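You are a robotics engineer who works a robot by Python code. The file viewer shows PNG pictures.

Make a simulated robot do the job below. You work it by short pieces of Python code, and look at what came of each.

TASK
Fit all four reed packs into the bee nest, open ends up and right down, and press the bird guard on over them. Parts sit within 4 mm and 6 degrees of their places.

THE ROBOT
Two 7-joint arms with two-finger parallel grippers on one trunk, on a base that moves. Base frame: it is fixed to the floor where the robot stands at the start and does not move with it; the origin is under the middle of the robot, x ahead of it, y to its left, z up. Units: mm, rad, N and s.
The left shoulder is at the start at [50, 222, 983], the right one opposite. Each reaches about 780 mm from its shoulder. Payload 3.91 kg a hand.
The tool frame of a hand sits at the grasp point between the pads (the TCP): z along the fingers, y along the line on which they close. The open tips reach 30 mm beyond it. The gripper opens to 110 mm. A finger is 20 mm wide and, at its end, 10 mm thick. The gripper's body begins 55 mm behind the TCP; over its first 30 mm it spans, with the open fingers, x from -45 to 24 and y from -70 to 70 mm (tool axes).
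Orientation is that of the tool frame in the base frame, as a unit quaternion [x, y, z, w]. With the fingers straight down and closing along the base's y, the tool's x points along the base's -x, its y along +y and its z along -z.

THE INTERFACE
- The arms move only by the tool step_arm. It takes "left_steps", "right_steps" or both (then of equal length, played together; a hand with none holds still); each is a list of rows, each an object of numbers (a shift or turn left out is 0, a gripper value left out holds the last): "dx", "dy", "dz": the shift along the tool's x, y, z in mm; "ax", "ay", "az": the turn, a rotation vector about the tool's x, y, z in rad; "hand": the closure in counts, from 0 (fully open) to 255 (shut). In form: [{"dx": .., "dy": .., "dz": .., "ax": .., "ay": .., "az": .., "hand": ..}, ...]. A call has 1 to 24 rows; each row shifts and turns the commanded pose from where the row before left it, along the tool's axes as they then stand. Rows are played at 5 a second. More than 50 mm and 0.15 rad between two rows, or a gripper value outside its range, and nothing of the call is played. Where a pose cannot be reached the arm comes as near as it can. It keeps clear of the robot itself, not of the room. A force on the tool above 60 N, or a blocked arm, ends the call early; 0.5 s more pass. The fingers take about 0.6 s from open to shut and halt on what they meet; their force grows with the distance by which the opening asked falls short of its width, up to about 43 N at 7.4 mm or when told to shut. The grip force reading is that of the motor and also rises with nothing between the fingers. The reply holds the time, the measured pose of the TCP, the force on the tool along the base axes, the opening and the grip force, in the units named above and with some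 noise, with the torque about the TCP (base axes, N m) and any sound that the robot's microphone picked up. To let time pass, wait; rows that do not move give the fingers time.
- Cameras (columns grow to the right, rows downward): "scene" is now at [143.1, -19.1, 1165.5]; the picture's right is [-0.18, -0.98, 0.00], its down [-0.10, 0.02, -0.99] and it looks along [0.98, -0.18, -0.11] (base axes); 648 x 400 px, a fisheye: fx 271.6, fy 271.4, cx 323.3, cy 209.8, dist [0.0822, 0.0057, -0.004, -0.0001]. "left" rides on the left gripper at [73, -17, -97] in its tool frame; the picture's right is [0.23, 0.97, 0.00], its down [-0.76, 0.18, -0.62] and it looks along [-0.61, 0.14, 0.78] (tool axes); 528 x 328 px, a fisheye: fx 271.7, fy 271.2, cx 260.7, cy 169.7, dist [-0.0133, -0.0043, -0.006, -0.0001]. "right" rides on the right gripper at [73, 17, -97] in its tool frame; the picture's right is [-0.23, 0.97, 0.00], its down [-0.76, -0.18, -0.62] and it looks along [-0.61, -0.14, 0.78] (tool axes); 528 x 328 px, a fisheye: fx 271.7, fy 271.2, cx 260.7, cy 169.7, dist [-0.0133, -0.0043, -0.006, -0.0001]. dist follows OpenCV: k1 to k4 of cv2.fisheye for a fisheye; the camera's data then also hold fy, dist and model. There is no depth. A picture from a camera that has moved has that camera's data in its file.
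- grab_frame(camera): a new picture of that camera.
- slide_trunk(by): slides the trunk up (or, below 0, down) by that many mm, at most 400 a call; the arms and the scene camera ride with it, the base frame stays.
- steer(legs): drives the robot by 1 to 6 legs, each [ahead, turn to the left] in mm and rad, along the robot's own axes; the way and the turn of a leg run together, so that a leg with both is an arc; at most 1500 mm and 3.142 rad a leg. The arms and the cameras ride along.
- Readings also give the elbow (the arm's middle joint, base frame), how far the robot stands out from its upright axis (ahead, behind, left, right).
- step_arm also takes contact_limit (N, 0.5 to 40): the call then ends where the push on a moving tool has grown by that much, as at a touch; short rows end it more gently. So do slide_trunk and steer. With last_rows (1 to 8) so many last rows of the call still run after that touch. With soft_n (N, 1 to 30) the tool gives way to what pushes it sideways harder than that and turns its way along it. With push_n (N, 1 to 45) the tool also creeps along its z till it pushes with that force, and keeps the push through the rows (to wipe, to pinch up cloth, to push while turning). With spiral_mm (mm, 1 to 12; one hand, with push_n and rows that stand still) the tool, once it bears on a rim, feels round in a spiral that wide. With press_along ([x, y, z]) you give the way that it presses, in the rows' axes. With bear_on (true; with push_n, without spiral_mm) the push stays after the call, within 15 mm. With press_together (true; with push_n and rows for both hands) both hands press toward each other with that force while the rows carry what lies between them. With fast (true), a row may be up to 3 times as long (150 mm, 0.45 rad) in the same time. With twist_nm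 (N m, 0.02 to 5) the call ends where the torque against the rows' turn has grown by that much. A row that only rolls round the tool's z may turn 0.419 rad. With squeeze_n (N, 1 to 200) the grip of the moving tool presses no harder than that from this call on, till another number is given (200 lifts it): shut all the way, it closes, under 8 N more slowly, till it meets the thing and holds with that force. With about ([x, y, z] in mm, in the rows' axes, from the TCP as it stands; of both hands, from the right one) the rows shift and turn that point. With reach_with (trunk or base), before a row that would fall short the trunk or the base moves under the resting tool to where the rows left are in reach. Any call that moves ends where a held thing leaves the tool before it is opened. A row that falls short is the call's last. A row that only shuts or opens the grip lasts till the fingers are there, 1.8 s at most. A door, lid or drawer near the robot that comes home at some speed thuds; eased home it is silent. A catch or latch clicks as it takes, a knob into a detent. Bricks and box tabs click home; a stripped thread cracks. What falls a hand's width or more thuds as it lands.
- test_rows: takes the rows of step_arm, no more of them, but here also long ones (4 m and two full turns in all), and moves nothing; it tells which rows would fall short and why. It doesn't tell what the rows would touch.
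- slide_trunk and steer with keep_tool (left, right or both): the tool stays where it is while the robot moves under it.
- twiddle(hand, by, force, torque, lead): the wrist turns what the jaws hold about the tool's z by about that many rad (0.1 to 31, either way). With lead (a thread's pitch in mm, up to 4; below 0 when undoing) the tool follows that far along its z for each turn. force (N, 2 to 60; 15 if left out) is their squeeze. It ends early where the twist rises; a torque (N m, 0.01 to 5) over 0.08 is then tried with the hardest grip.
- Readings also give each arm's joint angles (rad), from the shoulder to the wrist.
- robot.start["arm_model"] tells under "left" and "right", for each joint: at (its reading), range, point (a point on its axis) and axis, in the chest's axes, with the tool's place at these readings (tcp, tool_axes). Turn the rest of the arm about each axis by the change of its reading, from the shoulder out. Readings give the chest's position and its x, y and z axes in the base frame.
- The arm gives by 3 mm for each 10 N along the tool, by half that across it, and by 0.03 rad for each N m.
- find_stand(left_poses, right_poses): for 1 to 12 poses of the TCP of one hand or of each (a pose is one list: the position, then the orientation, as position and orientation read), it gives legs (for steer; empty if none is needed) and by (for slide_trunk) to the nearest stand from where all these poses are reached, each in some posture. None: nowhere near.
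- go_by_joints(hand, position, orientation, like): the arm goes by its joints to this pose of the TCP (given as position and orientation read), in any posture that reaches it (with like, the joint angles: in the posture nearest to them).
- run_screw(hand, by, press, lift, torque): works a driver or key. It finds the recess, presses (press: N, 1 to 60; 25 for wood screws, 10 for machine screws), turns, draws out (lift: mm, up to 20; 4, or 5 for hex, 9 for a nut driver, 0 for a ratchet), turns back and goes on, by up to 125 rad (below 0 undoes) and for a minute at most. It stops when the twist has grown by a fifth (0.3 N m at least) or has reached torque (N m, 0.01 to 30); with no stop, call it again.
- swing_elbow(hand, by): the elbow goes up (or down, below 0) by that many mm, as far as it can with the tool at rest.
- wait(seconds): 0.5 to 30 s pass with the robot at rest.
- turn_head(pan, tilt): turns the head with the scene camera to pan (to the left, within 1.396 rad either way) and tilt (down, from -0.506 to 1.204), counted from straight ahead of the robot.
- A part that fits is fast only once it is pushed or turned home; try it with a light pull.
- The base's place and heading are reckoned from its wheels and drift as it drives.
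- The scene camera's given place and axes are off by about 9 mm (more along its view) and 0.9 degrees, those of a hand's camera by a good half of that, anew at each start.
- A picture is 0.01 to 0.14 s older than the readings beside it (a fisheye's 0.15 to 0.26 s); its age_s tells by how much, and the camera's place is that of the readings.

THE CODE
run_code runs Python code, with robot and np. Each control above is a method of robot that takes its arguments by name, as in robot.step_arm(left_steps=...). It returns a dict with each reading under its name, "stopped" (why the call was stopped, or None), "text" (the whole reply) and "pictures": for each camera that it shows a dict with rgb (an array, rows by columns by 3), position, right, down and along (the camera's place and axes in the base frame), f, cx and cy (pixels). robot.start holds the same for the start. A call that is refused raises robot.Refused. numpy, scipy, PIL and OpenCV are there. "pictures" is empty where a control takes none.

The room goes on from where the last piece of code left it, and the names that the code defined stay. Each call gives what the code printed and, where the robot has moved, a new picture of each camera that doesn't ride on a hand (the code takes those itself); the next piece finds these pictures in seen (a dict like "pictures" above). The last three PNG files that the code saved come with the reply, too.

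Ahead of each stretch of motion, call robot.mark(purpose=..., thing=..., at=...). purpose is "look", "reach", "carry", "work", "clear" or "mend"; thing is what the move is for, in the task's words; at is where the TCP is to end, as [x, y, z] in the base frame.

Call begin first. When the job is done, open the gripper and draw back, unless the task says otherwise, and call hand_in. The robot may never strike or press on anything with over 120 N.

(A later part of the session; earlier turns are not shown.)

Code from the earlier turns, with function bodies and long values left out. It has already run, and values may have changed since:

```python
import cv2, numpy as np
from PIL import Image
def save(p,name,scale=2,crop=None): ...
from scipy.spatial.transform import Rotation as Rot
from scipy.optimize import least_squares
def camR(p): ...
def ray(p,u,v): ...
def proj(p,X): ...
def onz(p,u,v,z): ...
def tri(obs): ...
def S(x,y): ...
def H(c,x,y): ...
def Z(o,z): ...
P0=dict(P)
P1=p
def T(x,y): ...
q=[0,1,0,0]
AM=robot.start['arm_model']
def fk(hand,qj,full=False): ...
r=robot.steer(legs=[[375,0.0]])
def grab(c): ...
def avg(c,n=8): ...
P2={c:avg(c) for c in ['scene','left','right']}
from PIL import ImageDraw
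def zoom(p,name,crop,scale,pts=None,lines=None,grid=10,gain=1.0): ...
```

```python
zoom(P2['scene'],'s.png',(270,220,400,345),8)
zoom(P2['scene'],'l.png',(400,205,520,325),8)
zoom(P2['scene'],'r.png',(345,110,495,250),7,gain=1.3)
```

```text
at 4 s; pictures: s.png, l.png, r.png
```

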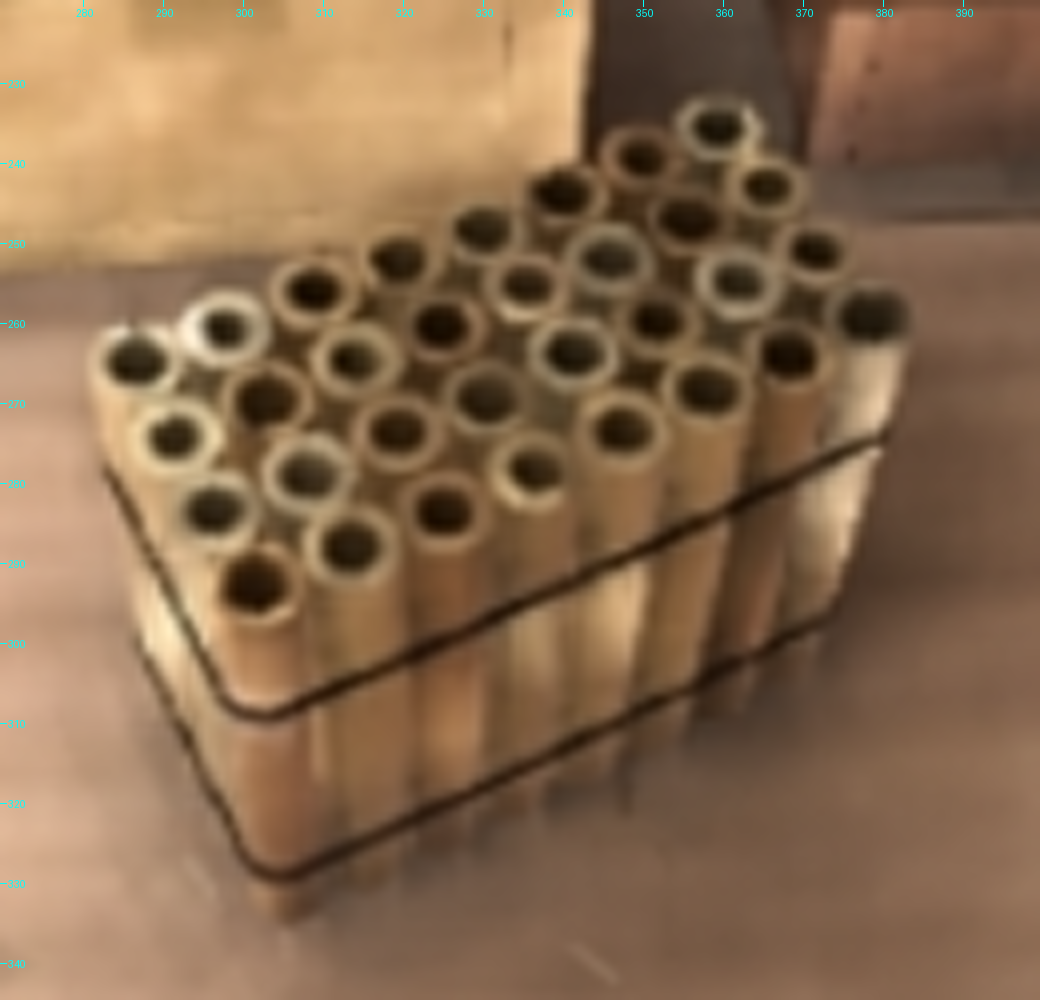

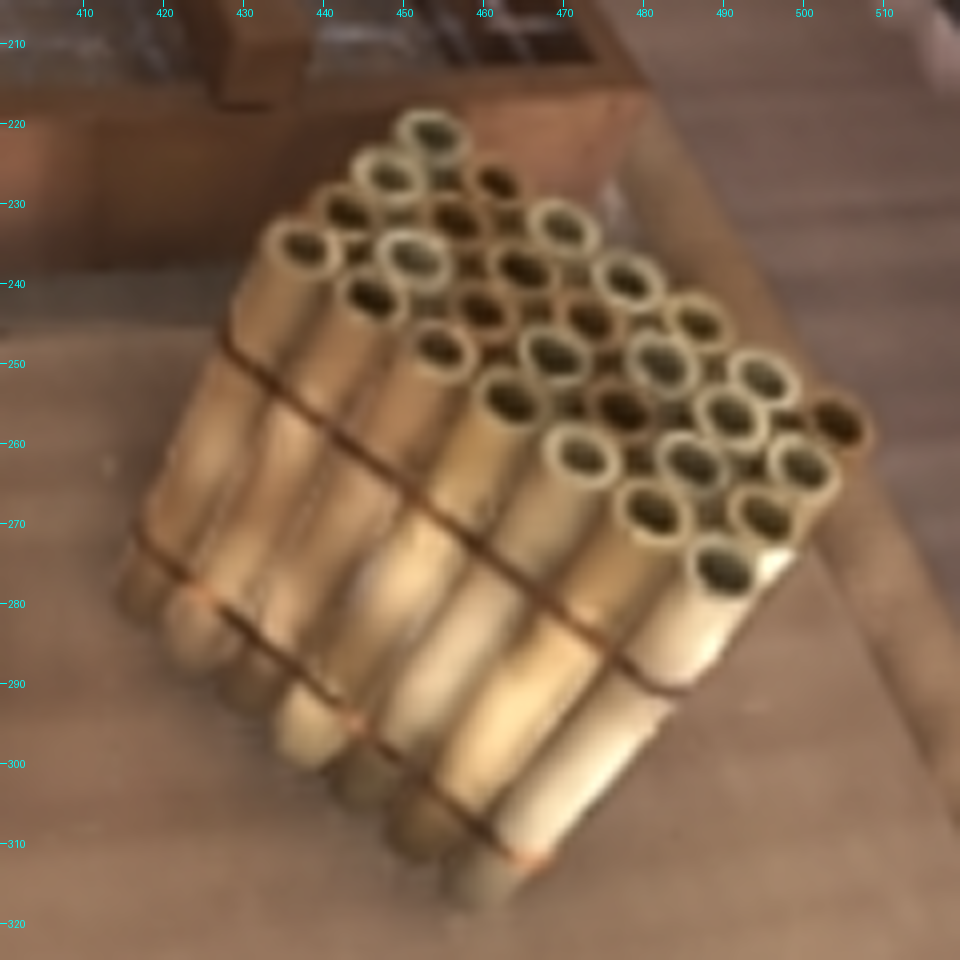

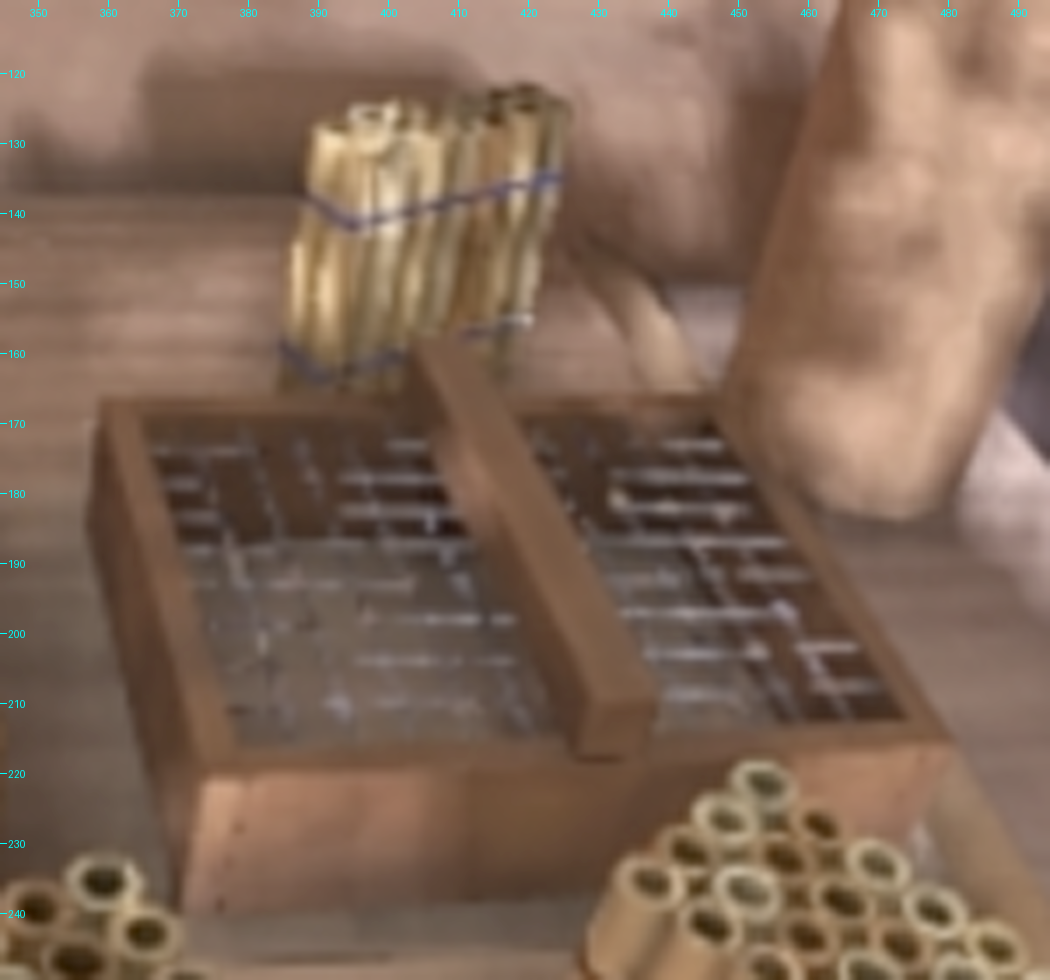

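```python
zoom(P2['left'],'s.png',(245,135,315,210),12,gain=1.2)
zoom(P2['right'],'l.png',(170,25,320,195),6,gain=1.5)
zoom(P2['left'],'r.png',(25,0,145,170),6,gain=1.5)
```

```text
at 4 s; pictures: s.png, l.png, r.png
```

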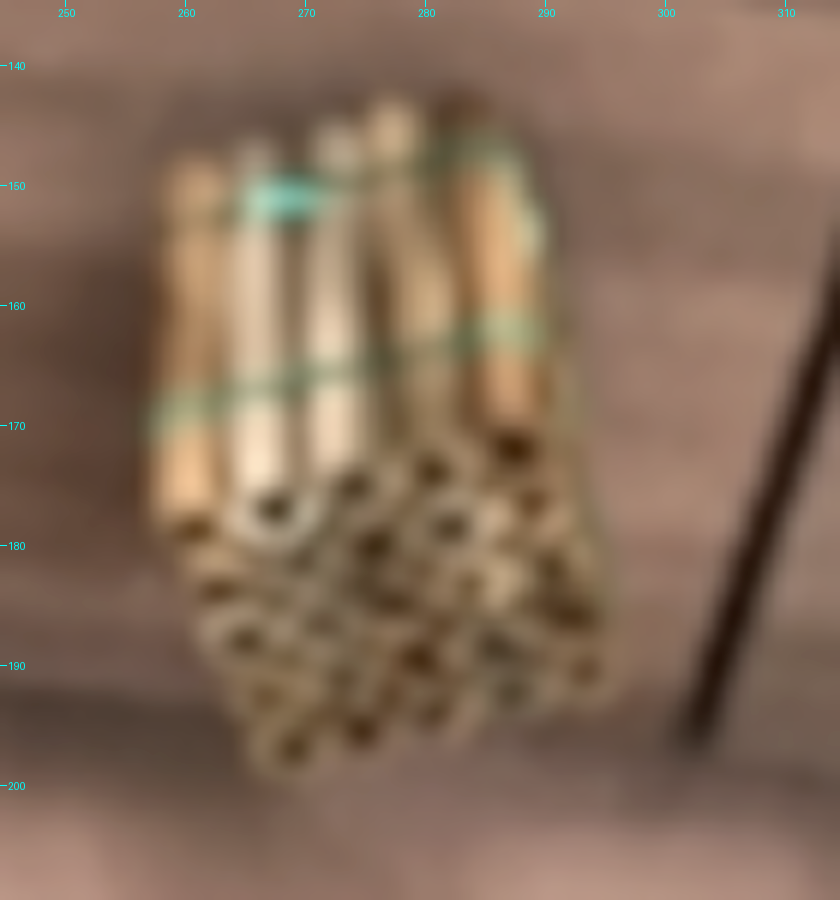

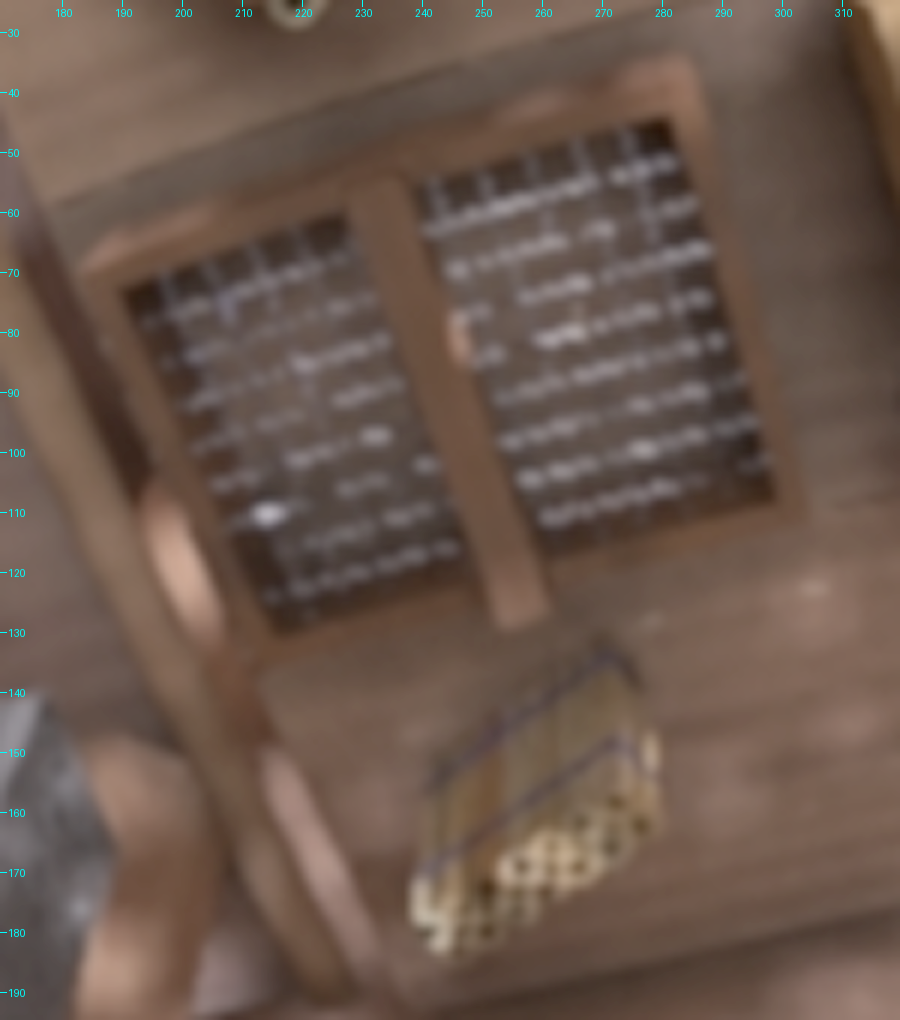

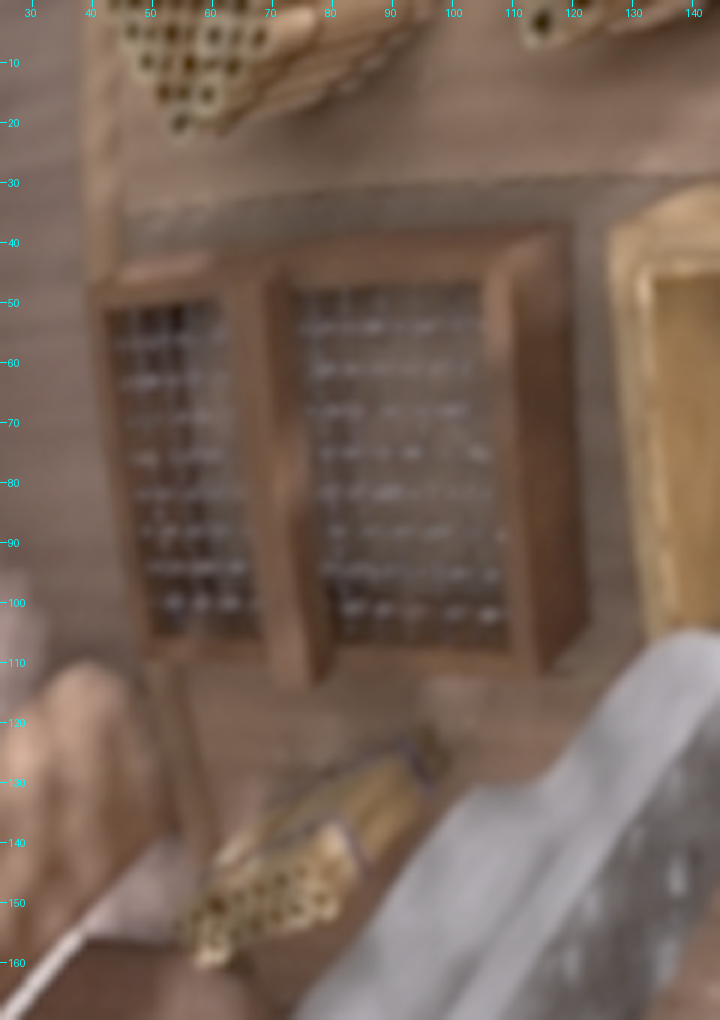

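```python
VIEWS={}; OBS=[]
def addview(n,p,cam,grp=1): VIEWS[n]=dict(p=p,cam=cam,grp=grp)
for c in P2: addview('2'+c[0],P2[c],c)
def ob(view,crop,scale,**pts):
    for k,(x,y) in pts.items(): OBS.append((view,k,crop[0]+(x+.5)/scale-.5,crop[1]+(y+.5)/scale-.5))
ob('2s',(200,135),7,hFL=(464,376),hFR=(541,372),hNR=(542,421),hNL=(458,425),nNLt=(63,627),nNLb=(152,857),nNRt=(1010,545),apex=(545,55),roofL=(108,228),roofR=(978,160),iNL=(132,560),iNR=(938,503),iFL=(217,213),iFR=(865,172))
ob('2l',(115,20),7,hNR=(450,323),hNL=(530,322),hFR=(452,394),hFL=(521,396),nNLt=(886,120),nNLb=(897,73),nNRt=(80,135),apex=(490,915),roofL=(918,705),iNL=(806,183),iNR=(130,182),iFL=(785,672))
ob('2r',(300,0),7,hNR=(528,294),hNL=(592,275),hFR=(543,360),hFL=(604,348),nNRt=(108,183),roofL=(940,548),roofR=(203,755),iNL=(806,97),iNR=(192,225),iFL=(866,540),iFR=(312,682))
ob('2s',(400,205),8,br00=(432,135)); ob('2l',(25,0),6,br00=(180,124),bk00=(542,22),gNR=(88,288),gNL=(510,262),gFL=(540,675),gFR=(140,660)); ob('2r',(0,0),2,br00=(437,48))
ob('2s',(270,220),8,bk00=(718,128))
ob('2s',(345,110),7,gNL=(205,778),gNR=(955,738),gFL=(102,398),gFR=(718,393))
ob('2r',(170,25),6,gNL=(692,65),gNR=(80,275),gFL=(808,520))
CAL={c:np.zeros(6) for c in ['scene','left','right']}
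def corr(p,cam,cal=None):
    e=(cal or CAL)[cam]; R=camR(p); R2=R@Rot.from_rotvec(e[3:]).as_matrix()
    o=dict(p); o['position']=np.array(p['position'])+R@e[:3]; o['right'],o['down'],o['along']=R2.T
    return o
def BA(verbose=True,extra=None):
    global CAL,PTS
    names=sorted({o[1] for o in OBS}); names=[n for n in names if sum(o[1]==n for o in OBS)>1]
    X0=[tri([(corr(VIEWS[v]['p'],VIEWS[v]['cam']),u,w) for v,k,u,w in OBS if k==n])[0] for n in names]
    cams=['scene','left','right']
    sig={'scene':[4,4,7]+[0.009]*3,'left':[3,3,4]+[0.005]*3,'right':[3,3,4]+[0.005]*3}
    byv={v:[(names.index(k),u,w) for vv,k,u,w in OBS if vv==v and k in names] for v in VIEWS}
    def res(x,split=False):
        cal={c:x[6*i:6*i+6] for i,c in enumerate(cams)}; X=x[18:].reshape(-1,3); out=[];d={}
        for v,l in byv.items():
            if not l: continue
            l=np.array(l); e=proj(corr(VIEWS[v]['p'],VIEWS[v]['cam'],cal),X[l[:,0].astype(int)])-l[:,1:]
            d[v]={names[int(i)]:np.round(ee,1).tolist() for i,ee in zip(l[:,0],e)}
            out.append(e.ravel()/0.5)
        for c in cams: out.append(cal[c]/sig[c])
        if extra: out.append(extra(dict(zip(names,X)),cal))
        return d if split else np.concatenate(out)
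    x0=np.concatenate([CAL[c] for c in cams]+X0)
    s=least_squares(res,x0,loss='soft_l1',f_scale=1.5,x_scale='jac')
    CAL={c:s.x[6*i:6*i+6] for i,c in enumerate(cams)}; PTS=dict(zip(names,s.x[18:].reshape(-1,3)))
    if verbose:
        for c in cams: print(c,CAL[c][:3],np.degrees(CAL[c][3:]))
        for n in names: print(n,PTS[n])
        for v,d in res(s.x,True).items(): print(v,d)
BA()
```

```text
scene [ 0.18 -8.    6.55] [ 0.41  0.07 -0.87]
left [ 4.07 -2.48 -1.41] [ 0.15 -0.    0.43]
right [-2.56  0.26  1.63] [-0.04  0.05 -0.05]
apex [946.98  88.17 869.98]
bk00 [707.89 -34.44 892.93]
br00 [ 730.84 -147.98  892.94]
gFL [909.42 -56.   845.73]
gFR [ 922.37 -221.51  847.92]
gNL [777.63 -64.74 846.11]
gNR [ 791.27 -231.74  847.21]
hFL [811.49  83.46 871.72]
hFR [813.28  68.42 871.61]
hNL [794.97  82.26 871.87]
hNR [797.77  66.05 871.63]
iFL [861.91 149.27 877.46]
iFR [879.77   6.43 877.66]
iNL [754.65 134.93 874.74]
iNR [774.14  -8.15 873.94]
nNLb [740.21 145.16 805.35]
nNLt [740.31 145.71 870.2 ]
nNRt [764.2  -21.73 872.7 ]
roofL [869.43 179.61 867.98]
roofR [896.94 -19.23 871.  ]
2s {'hFL': [0.4, -0.0], 'hFR': [0.3, -0.1], 'hNR': [0.2, 0.0], 'hNL': [0.0, 0.5], 'nNLt': [-0.5, 0.3], 'nNLb': [0.2, -0.1], 'nNRt': [0.0, 0.1], 'apex': [0.1, -0.1], 'roofL': [0.1, 0.4], 'roofR': [-0.5, -0.2], 'iNL': [0.1, -0.6], 'iNR': [-0.7, -0.2], 'iFL': [-0.3, -0.0], 'iFR': [-0.4, -0.1], 'br00': [0.2, -0.1], 'bk00': [0.1, -0.1], 'gNL': [0.1, 0.0], 'gNR': [-0.3, 0.2], 'gFL': [0.1, 0.2], 'gFR': [0.3, -0.2]}
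2l {'hNR': [0.1, 0.1], 'hNL': [-0.5, 0.1], 'hFR': [0.2, -0.1], 'hFL': [0.2, 0.1], 'nNLt': [-0.6, 0.3], 'nNLb': [0.2, -0.1], 'nNRt': [-0.1, -0.3], 'apex': [0.1, -0.0], 'roofL': [-0.3, 0.1], 'iNL': [0.8, 0.1], 'iNR': [0.0, 0.1], 'iFL': [-0.1, -0.2], 'br00': [0.2, -0.1], 'bk00': [0.2, -0.0], 'gNR': [-0.4, 0.4], 'gNL': [-0.1, -1.9], 'gFL': [-0.2, 0.4], 'gFR': [0.4, -0.1]}
2r {'hNR': [0.2, -0.1], 'hNL': [0.6, 0.1], 'hFR': [0.1, -0.0], 'hFL': [0.2, -0.2], 'nNRt': [0.2, 0.4], 'roofL': [0.6, 0.0], 'roofR': [-0.5, -0.1], 'iNL': [-0.9, -0.4], 'iNR': [-1.1, -0.2], 'iFL': [-0.2, 0.3], 'iFR': [-0.4, -0.0], 'br00': [0.1, 0.1], 'gNL': [0.3, 1.1], 'gNR': [-0.1, -0.3], 'gFL': [0.2, -0.2]}
at 4 s; pictures: none, as the robot has not moved
```

```python
def V(n): return corr(VIEWS[n]['p'],VIEWS[n]['cam'])
def px(crop,scale,x,y): return crop[0]+(x+.5)/scale-.5,crop[1]+(y+.5)/scale-.5
def fitgrid(p,crop,scale,pts,z):
    ij=np.array(list(pts.keys()),float); X=np.array([onz(p,*px(crop,scale,*v),z)[:2] for v in pts.values()])
    n=ij.max(0)+1; A=np.c_[np.ones(len(ij)),ij-(n-1)/2]; c=np.linalg.lstsq(A,X,rcond=None)[0]
    a1=np.degrees(np.arctan2(c[1,1],c[1,0]));a2=np.degrees(np.arctan2(c[2,1],c[2,0]))
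    print('centre',c[0],'pitch',np.linalg.norm(c[1:],axis=1),'size',np.linalg.norm(c[1:],axis=1)*n,'ang',round(a1,1),round(a2,1),'res',np.abs(A@c-X).max().round(2))
    return c
bk={(0,0):(718,128),(1,0):(642,158),(2,0):(563,194),(3,0):(482,230),(4,0):(399,259),(5,0):(314,290),(6,0):(226,328),(7,0):(135,362),(0,1):(767,187),(0,2):(815,252),(0,3):(871,316),(7,1):(175,437),(7,2):(214,510),(7,3):(255,585),(6,3):(351,547),(5,3):(442,510),(4,3):(534,471),(3,3):(622,431),(2,3):(707,390),(1,3):(790,356)}
br={(0,0):(432,135),(1,0):(497,183),(2,0):(563,227),(3,0):(628,280),(4,0):(698,324),(5,0):(762,380),(6,0):(838,421),(0,1):(388,176),(0,2):(346,213),(0,3):(304,247),(1,3):(372,299),(2,3):(440,350),(3,3):(510,401),(4,3):(582,457),(5,3):(652,512),(6,3):(723,571),(6,2):(765,519),(6,1):(802,468)}
fitgrid(V('2s'),(270,220),8,bk,893);fitgrid(V('2s'),(400,205),8,br,893)
fitgrid(V('2l'),(245,135),12,{(0,0):(193,528),(1,0):(274,510),(2,0):(353,486),(3,0):(432,470),(4,0):(512,449),(0,1):(217,590),(0,2):(245,640),(0,4):(293,747),(1,4):(362,731),(2,4):(430,713),(3,4):(512,693),(4,4):(586,671)},893)
def ortho(p,z,c,yaw,half,sc):
    # top view: up = nest +x, left = nest +y
    a=np.arange(-half[0],half[0],1/sc)[::-1]; b=np.arange(-half[1],half[1],1/sc)[::-1]
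    A,B=np.meshgrid(a,b,indexing='ij'); cs,sn=np.cos(yaw),np.sin(yaw)
    X=np.stack([c[0]+A*cs-B*sn,c[1]+A*sn+B*cs,np.full_like(A,z)],-1)
    uv=proj(p,X).astype(np.float32)
    return cv2.remap(p['rgb'],uv[...,0],uv[...,1],cv2.INTER_CUBIC)
def osave(p,name,z,c,yaw,half=(85,105),sc=5,rects=(),gain=1.0,tick=10):
    im=ortho(p,z,c,yaw,half,sc)
    if gain!=1: im=(255*(im/255.)**(1/gain)).astype(np.uint8)
    I=Image.fromarray(im); d=ImageDraw.Draw(I)
    f=lambda a,b:((half[1]-b)*sc-1,(half[0]-a)*sc-1)
    for b in range(-half[1]//tick*tick+tick,half[1],tick):
        x=f(0,b)[0]; d.line([x,0,x,6],fill=(0,255,255)); d.text((x-8,7),str(b),fill=(0,255,255))
    for a in range(-half[0]//tick*tick+tick,half[0],tick):
        y=f(a,0)[1]; d.line([0,y,6,y],fill=(0,255,255)); d.text((8,y-5),str(a),fill=(0,255,255))
    for a0,a1,b0,b1 in rects: d.line([f(a0,b0),f(a0,b1),f(a1,b1),f(a1,b0),f(a0,b0)],fill=(0,255,255))
    if name: I.save(name)
    return I
NC=np.array([817.6,70.6]); NY=np.radians(7.5)
for n,f in (('2s','s.png'),('2l','l.png'),('2r','r.png')): osave(V(n),f,874,NC,NY)
```

```text
centre [672.93  -6.67] pitch [11.6  11.39] size [92.78 45.57] ang 118.5 -152.0 res 0.76
centre [ 692.11 -155.65] pitch [11.58 11.56] size [81.06 46.23] ang -141.3 128.8 res 1.0
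centre [967.38 257.53] pitch [11.65 11.4 ] size [58.24 57.01] ang 122.0 31.2 res 0.8
at 4 s; pictures: s.png, l.png, r.png
```

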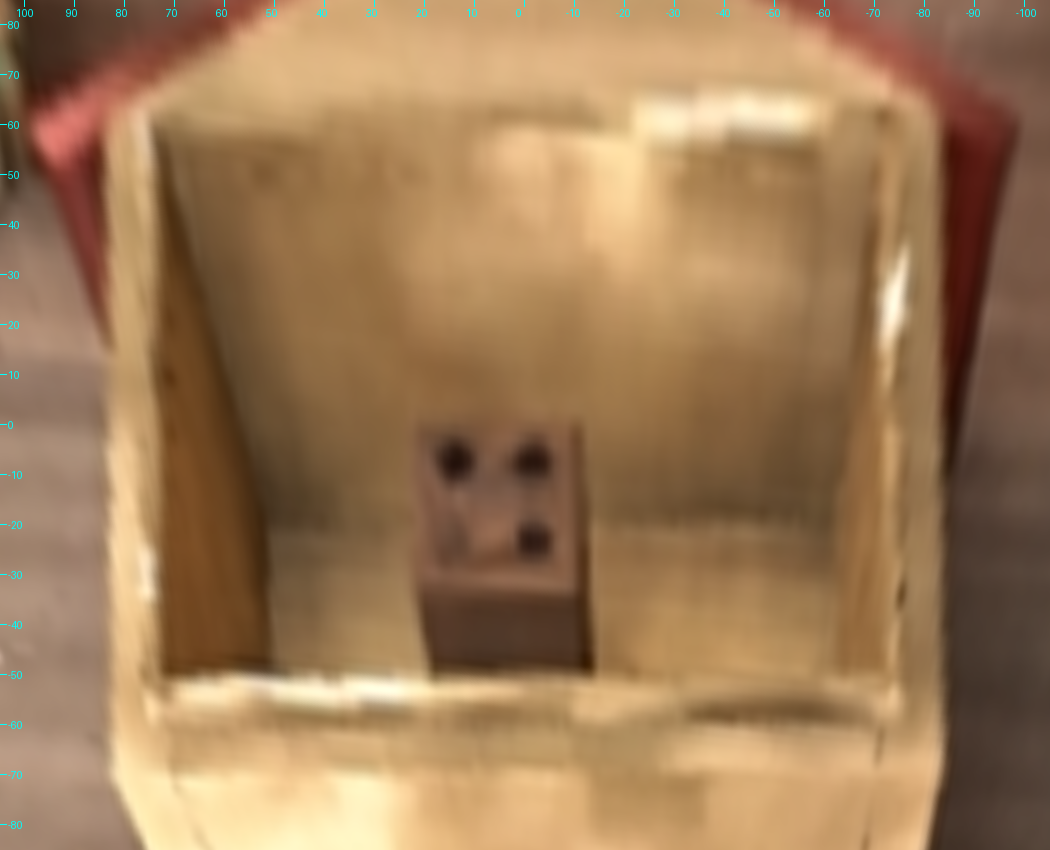

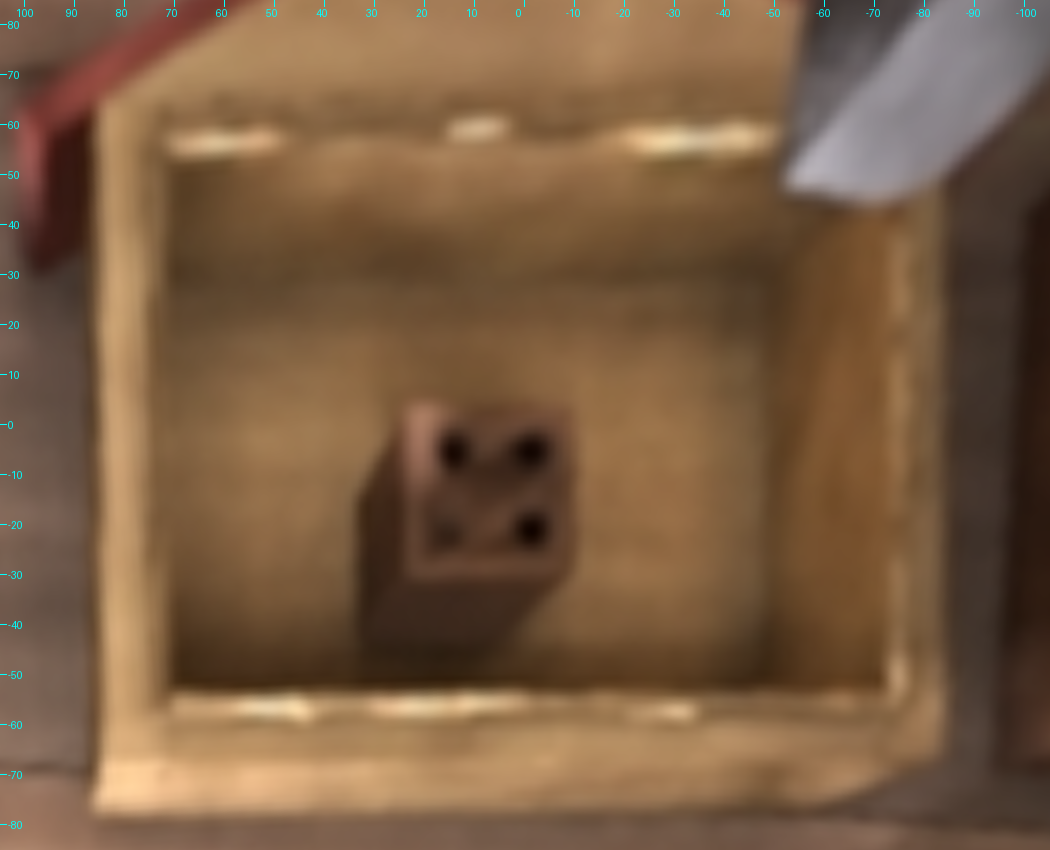

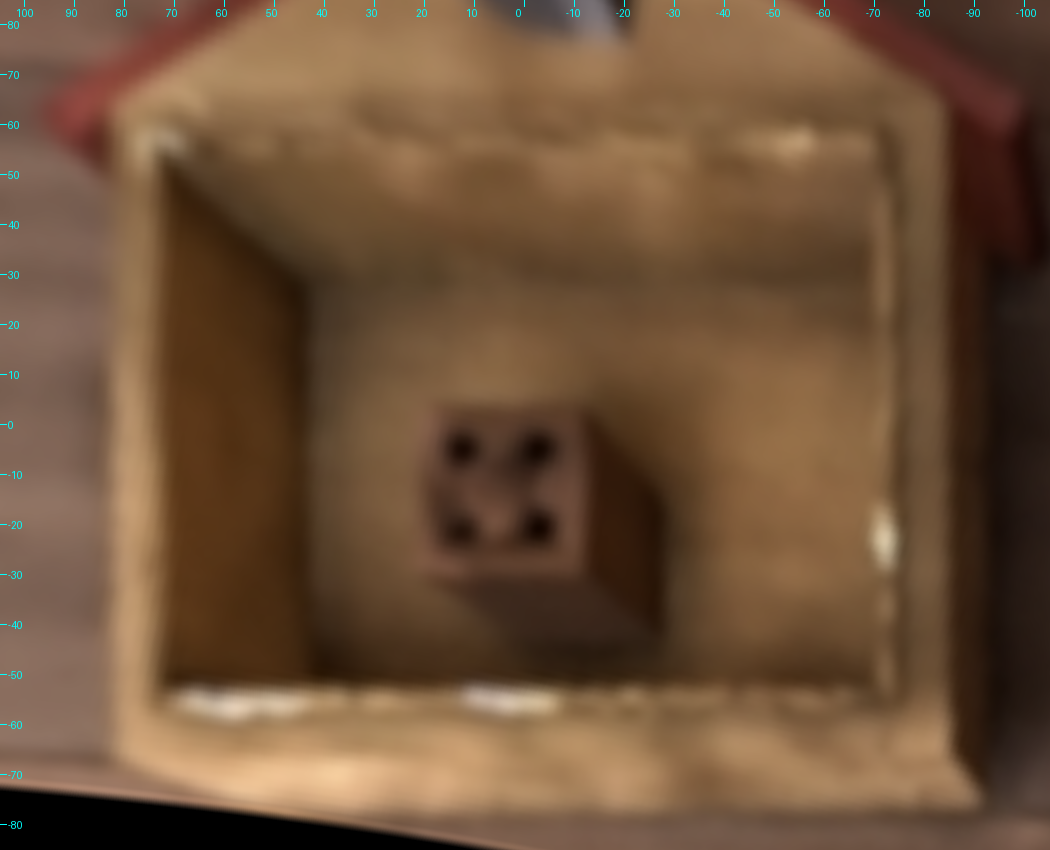

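```python
osave(V('2r'),'l.png',893,(1010,-150),0,half=(60,70),sc=7,gain=1.4)
zoom(P2['scene'],'s.png',(330,0,570,260),4,grid=20,gain=1.2)
zoom(P2['right'],'r.png',(120,110,320,260),5,grid=20,gain=1.5)
```

```text
at 4 s; pictures: l.png, s.png, r.png
```

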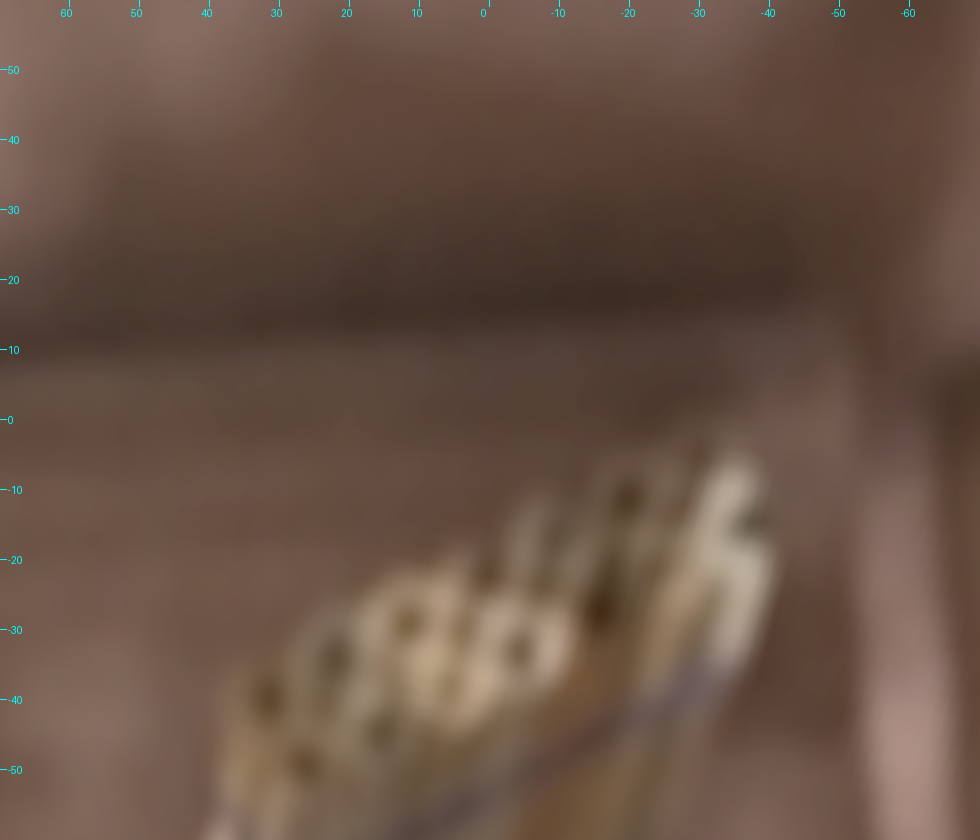

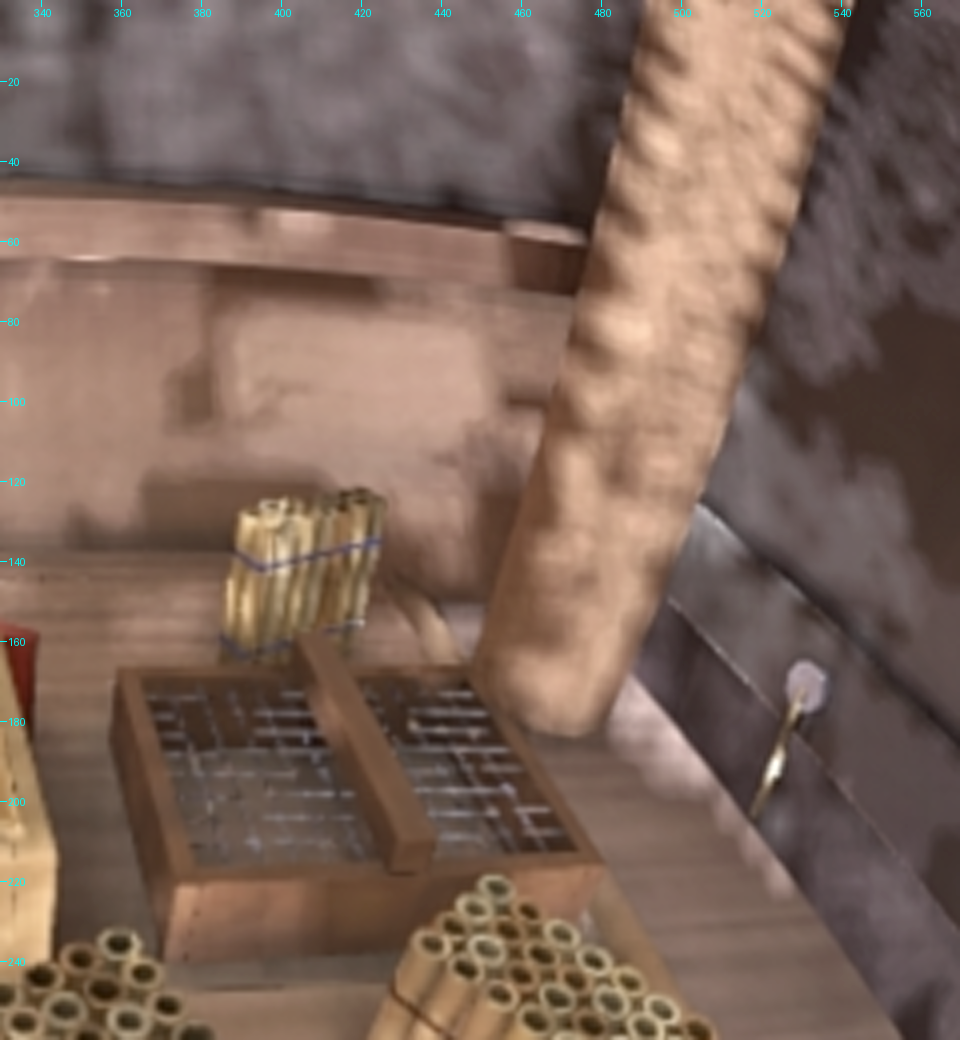

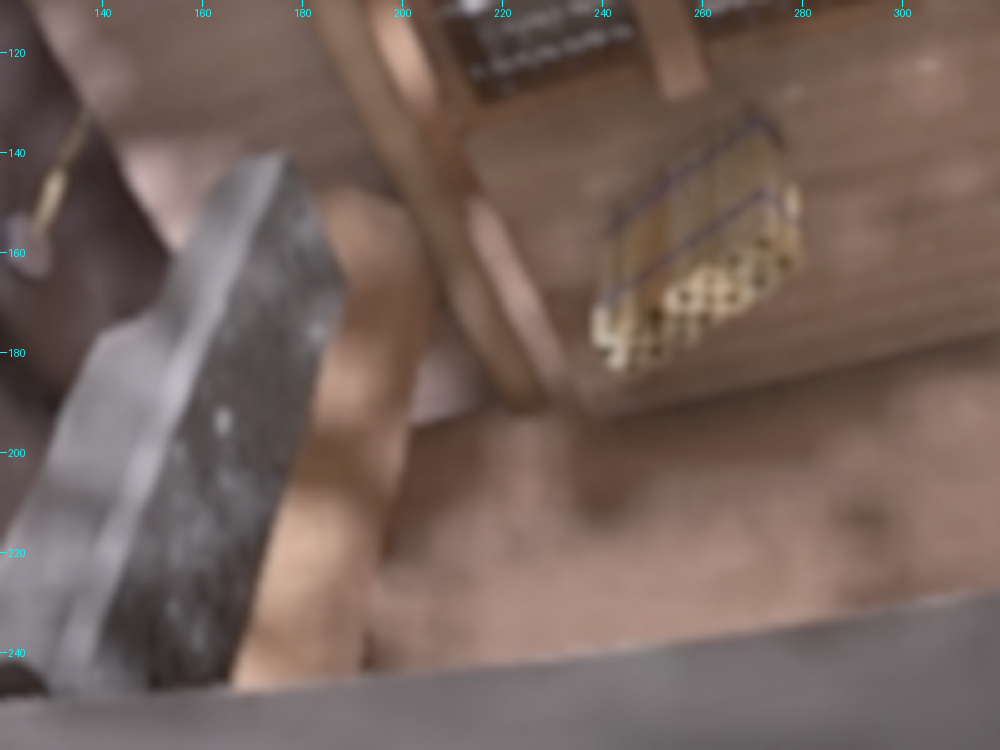

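```python
s2=V('2s');r2=V('2r');s0=corr(P0['scene'],'scene');s1=corr(P1,'scene');r0=corr(P0['right'],'right')
c=(330,0)
print('post foot',tri([(s2,*px(c,4,570,738)),(s0,*px((150,230),4,845,287))]))
def line2(o1,o2):
    A=[];b=[]
    for p,u,v in (o1,o2):
        d=ray(p,u,v);n=np.array([-d[1],d[0]]);A.append(n);b.append(n@p['position'][:2])
    return np.linalg.solve(A,b)
print('post left edge',line2((s2,*px(c,4,560,370)),(s0,351,230)),line2((s2,*px(c,4,560,370)),(r2,*px((120,110),5,400,500))))
print('post right edge',line2((s2,*px(c,4,740,370)),(s0,376,230)))
for uv in [(100,550),(300,548)]: print('back foot',onz(s2,*px(c,4,*uv),805))
for uv in [(700,398),(990,335)]: print('back foot',onz(r2,*px((120,110),5,*uv),805))
def onx(p,u,v,x):
    d=ray(p,u,v); return p['position']+d*(x-p['position'][0])/d[0]
for x in (1060,1080,1100):
    print(x,'rail top',onx(s2,*px(c,4,250,207),x),'bot',onx(s2,*px(c,4,250,268),x),'s0',onx(s0,300,229,x),onx(s0,300,238,x))
def Rz(yaw,tilt=0):
    # fingers down, turned by yaw; tilt>0 leans the tips toward the camera's far side
    return (Rot.from_euler('z',yaw,degrees=True)*Rot.from_quat([0,1,0,0])*Rot.from_euler('y',-tilt,degrees=True))
print(Rz(0,20).as_matrix())
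st=robot.wait.__doc__
print(st)
```

```text
post foot (array([ 939.51, -299.72,  793.03]), [array([-1. ,  1.1]), array([ 0.5, -0.8])])
post left edge [1035.07 -284.06] [1279.8  -419.88]
post right edge [ 998.05 -361.27]
back foot [1099.16  -65.79  805.  ]
back foot [1114.2  -190.98  805.  ]
back foot [1103.25 -177.89  805.  ]
back foot [1095.26  -44.87  805.  ]
1060 rail top [1060.   -119.3  1013.39] bot [1060.   -122.93  983.83] s0 [1060.   -111.13 1014.86] [1060.   -111.23  983.57]
1080 rail top [1080.   -123.8  1010.14] bot [1080.   -127.57  979.49] s0 [1080.   -113.12 1011.39] [1080.   -113.22  979.41]
1100 rail top [1100.   -128.3  1006.89] bot [1100.   -132.21  975.15] s0 [1100.   -115.11 1007.92] [1100.   -115.21  975.25]
[[-0.94  0.    0.34]
 [ 0.    1.    0.  ]
 [-0.34  0.   -0.94]]
None
at 4 s; pictures: none, as the robot has not moved
```

```python
print('knob far',tri([(s2,*px((330,0),4,805,687)),(r2,*px((120,110),5,28,245)),(s1,459,101),(s0,398,283)]))
print('knob near',tri([(s0,505,356),(s1,556,191),(r0,102.2,135.7)]))
robot.mark(purpose='reach',thing='thin reed pack',at=[768,-95,1160])
r=robot.slide_trunk(by=115,keep_tool='both'); last=r
print(r['text'])
p=avg('scene'); addview('3s',p,'scene'); save(p,'s.png',2)
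```

```text
knob far (array([ 925.95, -418.41,  848.01]), [array([-0.1, -0.6]), array([ 0.1, -0.1]), array([ 0.9, -0.2]), array([-0.6,  0.6])])
knob near (array([ 481.39, -448.14,  848.12]), [array([-1.2,  0.3]), array([0.7, 0.1]), array([-0.5,  0.1])])
t: 6.2
left_position: [743.4, 169.0, 1149.8]
left_orientation: [-0.005, 1.0, 0.0, 0.0]
left_contact_force: [-0.7, 0.4, -0.3]
left_ft_torque: [-0.02, 0.01, 0.02]
left_opening: 109.9
left_grasp_force: 0.2
left_joint angles: [2.466, 0.684, -1.89, 1.751, -0.859, 1.731, -2.128]
left_elbow: [578.9, 398.3, 1280.4]
right_position: [768.4, -94.6, 1160.4]
right_orientation: [-0.002, 1.0, 0.0, -0.001]
right_contact_force: [0.4, 0.2, -0.9]
right_ft_torque: [0.0, -0.01, -0.03]
right_opening: 109.8
right_grasp_force: 0.0
right_joint angles: [2.417, 0.464, -1.857, 1.567, -0.829, 1.707, -2.094]
right_elbow: [615.6, -335.4, 1294.5]
trunk travel left (down, up): [-340.0, 142.0]
robot x, y, heading: [375.3, 7.0, 0.009]
stands out: [438.0, 293.0, 464.0, 407.0]
chest position: [375.8, 2.3, 1095.5]
chest axes: [[1.0, 0.008, -0.0001], [-0.008, 1.0, 0.0], [0.0001, 0.0, 1.0]]
head pan, tilt: [-0.002, 0.749]
at 6 s; pictures: scene, s.png
```

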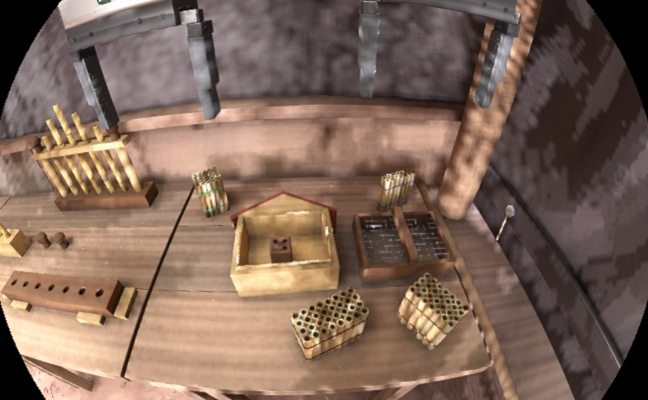

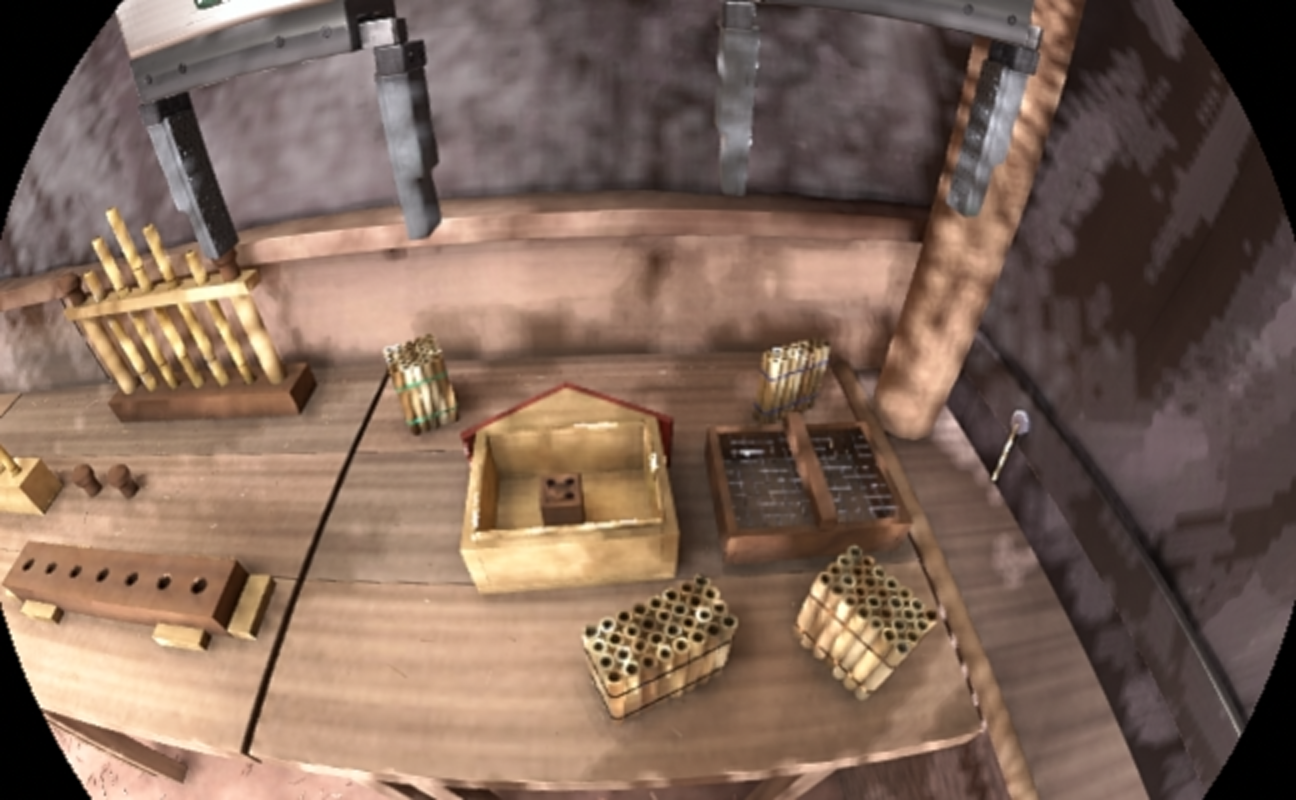

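```python
rr=[robot.grab_frame(camera='right') for i in range(6)]
print(rr[0].keys())
for x in rr: print(x['pictures']['right']['position'],x['pictures']['right']['along']*100, x.get('right_position'),x.get('chest position'))
from scipy.interpolate import PchipInterpolator, CubicSpline
def cnt(w): return float(np.clip(round(255*(1-w/110)),0,255))
def pose(h,r=None):
    r=r or last
    return np.array(r[h+'_position'],float),Rot.from_quat(r[h+'_orientation'])
def ypr(R):
    # yaw and the lean of the fingers from straight down
    M=R.as_matrix(); return round(float(np.degrees(np.arctan2(-M[1,0],-M[0,0]))),2),np.degrees(M[:2,2]).round(2)
CMD={h:pose(h) for h in ('left','right')}
def path(h,wps,n=None,v=45,w=0.135,opening=None,start=None,nmin=2):
    """wps: list of (pos,Rot); smooth path from the commanded pose. returns list of (pos,Rot,hand)"""
    p0,R0=start or CMD[h]; ps=[p0]+[np.array(a,float) for a,b in wps]; Rs=[R0]+[b for a,b in wps]
    seg=[max(np.linalg.norm(ps[i+1]-ps[i])/v,(Rs[i].inv()*Rs[i+1]).magnitude()/w,1e-3) for i in range(len(wps))]
    s=np.r_[0,np.cumsum(seg)]
    f=PchipInterpolator(s,np.array(ps)) if len(ps)>2 else (lambda t:ps[0]+(ps[1]-ps[0])*t/s[-1])
    def Rat(t):
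        i=min(np.searchsorted(s,t,side='right')-1,len(seg)-1)
        return Rs[i]*Rot.from_rotvec((Rs[i].inv()*Rs[i+1]).as_rotvec()*(t-s[i])/seg[i])
    N=n or max(nmin,int(np.ceil(s[-1]))+1)
    while True:
        sp=np.minimum(np.minimum(np.arange(N)+1,N-np.arange(N))/2.2,1); ts=np.cumsum(sp)/sp.sum()*s[-1]; ts[-1]=s[-1]
        out=[(np.array(f(t)),Rat(t)) for t in ts]; pr=[(p0,R0)]+out
        if all(np.linalg.norm(b[0]-a[0])<=min(49,v*1.09) and (a[1].inv()*b[1]).magnitude()<0.148 for a,b in zip(pr[:-1],pr[1:])): break
        N+=1
    return [(a,b,None if opening is None else cnt(opening)) for a,b in out]
def rows(h,pl,start=None):
    p,R=start or CMD[h]; o=[]
    for a,b,g in pl:
        d=R.inv().apply(a-p); t=(R.inv()*b).as_rotvec()
        row=dict(zip(('dx','dy','dz','ax','ay','az'),map(float,np.r_[d,t])))
        if g is not None: row['hand']=g
        o.append(row); p,R=a,b
    return o
def show(r,hs=('left','right')):
    for h in hs:
        p,R=pose(h,r)
        print(h,p,ypr(R),'err',p-CMD[h][0],np.degrees((R*CMD[h][1].inv()).as_rotvec()),'F',r[h+'_contact_force'],'T',r[h+'_ft_torque'],'open',r[h+'_opening'],r[h+'_grasp_force'],'elbow',r[h+'_elbow'],'q',np.array(r[h+'_joint angles']))
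    print('t',r['t'],'stopped',r['stopped'],'chest',r['chest position'],'out',r['stands out'],{k:r[k] for k in r if 'sound' in k or 'heard' in k})
def both(pl):
    n=max(len(x) for x in pl.values())
    return {h+'_steps':rows(h,list(x)+[x[-1]]*(n-len(x))) for h,x in pl.items()}
def test(**pl): print(robot.test_rows(**both(pl))['text'])
def go(opts={},**pl):
    global last
    r=robot.step_arm(**both(pl),**opts); last=r
    for h,x in pl.items(): CMD[h]=x[-1][:2]
    show(r,tuple(pl))
    if r['stopped']:
        print(r['text'])
        for h in pl: CMD[h]=pose(h)
    return r
pr=path('right',[([930,-140,1060],Rz(-50)),([983,-152,965],Rz(-61))],opening=52)
pl=path('left',[([720,270,1060],Rz(0))])
print(len(pr),len(pl)); test(right=pr,left=pl)
test(right=path('right',[([983,-152,900],Rz(-61))]))
test(left=path('left',[([967,257,900],Rz(31.5))]))
```

```text
dict_keys(['stopped', 'text', 'taken', 'pictures'])
[ 696.5  -80.9 1257.2] [ 60.83 -13.83 -78.16] None None
[ 696.5  -80.9 1257.2] [ 60.83 -13.83 -78.16] None None
[ 696.5  -80.9 1257.2] [ 60.83 -13.83 -78.16] None None
[ 696.5  -80.9 1257.2] [ 60.83 -13.83 -78.16] None None
[ 696.5  -80.9 1257.2] [ 60.83 -13.83 -78.16] None None
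[ 696.5  -80.9 1257.2] [ 60.83 -13.83 -78.16] None None
10 5
every row is in reach
every row is in reach
every row is in reach
at 6 s; pictures: scene
```

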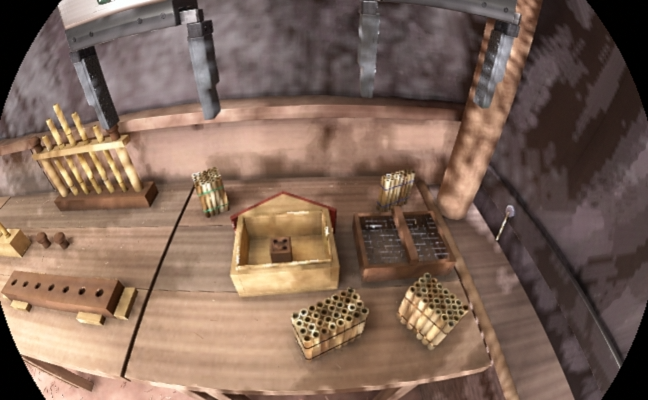

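```python
MOUNT={}
P3={c:avg(c) for c in ('left','right')}
for c in P3:
    addview('3'+c[0],P3[c],c)
    p,R=pose(c); MOUNT[c]=(R.inv().apply(P3[c]['position']-p),R.inv().as_matrix()@camR(P3[c])); print(MOUNT[c])
    a=cv2.cvtColor(P2[c]['rgb'],cv2.COLOR_RGB2GRAY).astype(np.float32); b=cv2.cvtColor(P3[c]['rgb'],cv2.COLOR_RGB2GRAY).astype(np.float32)
    X=PTS['hFR']; u,v=proj(V('2'+c[0]),X); u=int(u);v=int(v)
    wm=np.eye(2,3,dtype=np.float32); _,wm=cv2.findTransformECC(a[v-25:v+25,u-25:u+25],b[v-25:v+25,u-25:u+25],wm,cv2.MOTION_TRANSLATION)
    print('seen shift',wm[:,2],'pred',proj(V('3'+c[0]),X)-proj(V('2'+c[0]),X))
def virt(c,p,R):
    o=dict(P3[c]); o['position']=np.array(p)+R.apply(MOUNT[c][0]); o['right'],o['down'],o['along']=(R.as_matrix()@MOUNT[c][1]).T
    return corr(o,c)
def N(a,b,z): return np.array([NC[0]+a*np.cos(NY)-b*np.sin(NY),NC[1]+a*np.sin(NY)+b*np.cos(NY),z])
def nrect(a0,a1,b0,b1,z): return [N(a0,b0,z),N(a1,b0,z),N(a1,b1,z),N(a0,b1,z),N(a0,b0,z)]
for i,(p,R) in enumerate([([735,310,1010],Rz(-20)),([715,300,1010],Rz(-25))]):
    zoom(virt('left',p,R),f'v{i}.png',(0,0,528,328),1.5,lines=[nrect(-54,54,-71,71,877),nrect(-30,4,-11,22,872)],grid=0)
    test(left=path('left',[(p,R)]))
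```

```text
(array([ 69.77, -16.8 , -97.  ]), array([[ 0.23, -0.76, -0.6 ],
       [ 0.97,  0.18,  0.14],
       [-0.  , -0.62,  0.78]]))
seen shift [0.02 0.84] pred [-0.16 -0.11]
(array([ 72.04,  13.99, -96.66]), array([[-0.23, -0.76, -0.61],
       [ 0.97, -0.18, -0.14],
       [-0.  , -0.63,  0.78]]))
seen shift [0.02 0.32] pred [ 0.05 -0.26]
every row is in reach
every row is in reach
at 6 s; pictures: scene, v0.png, v1.png
```

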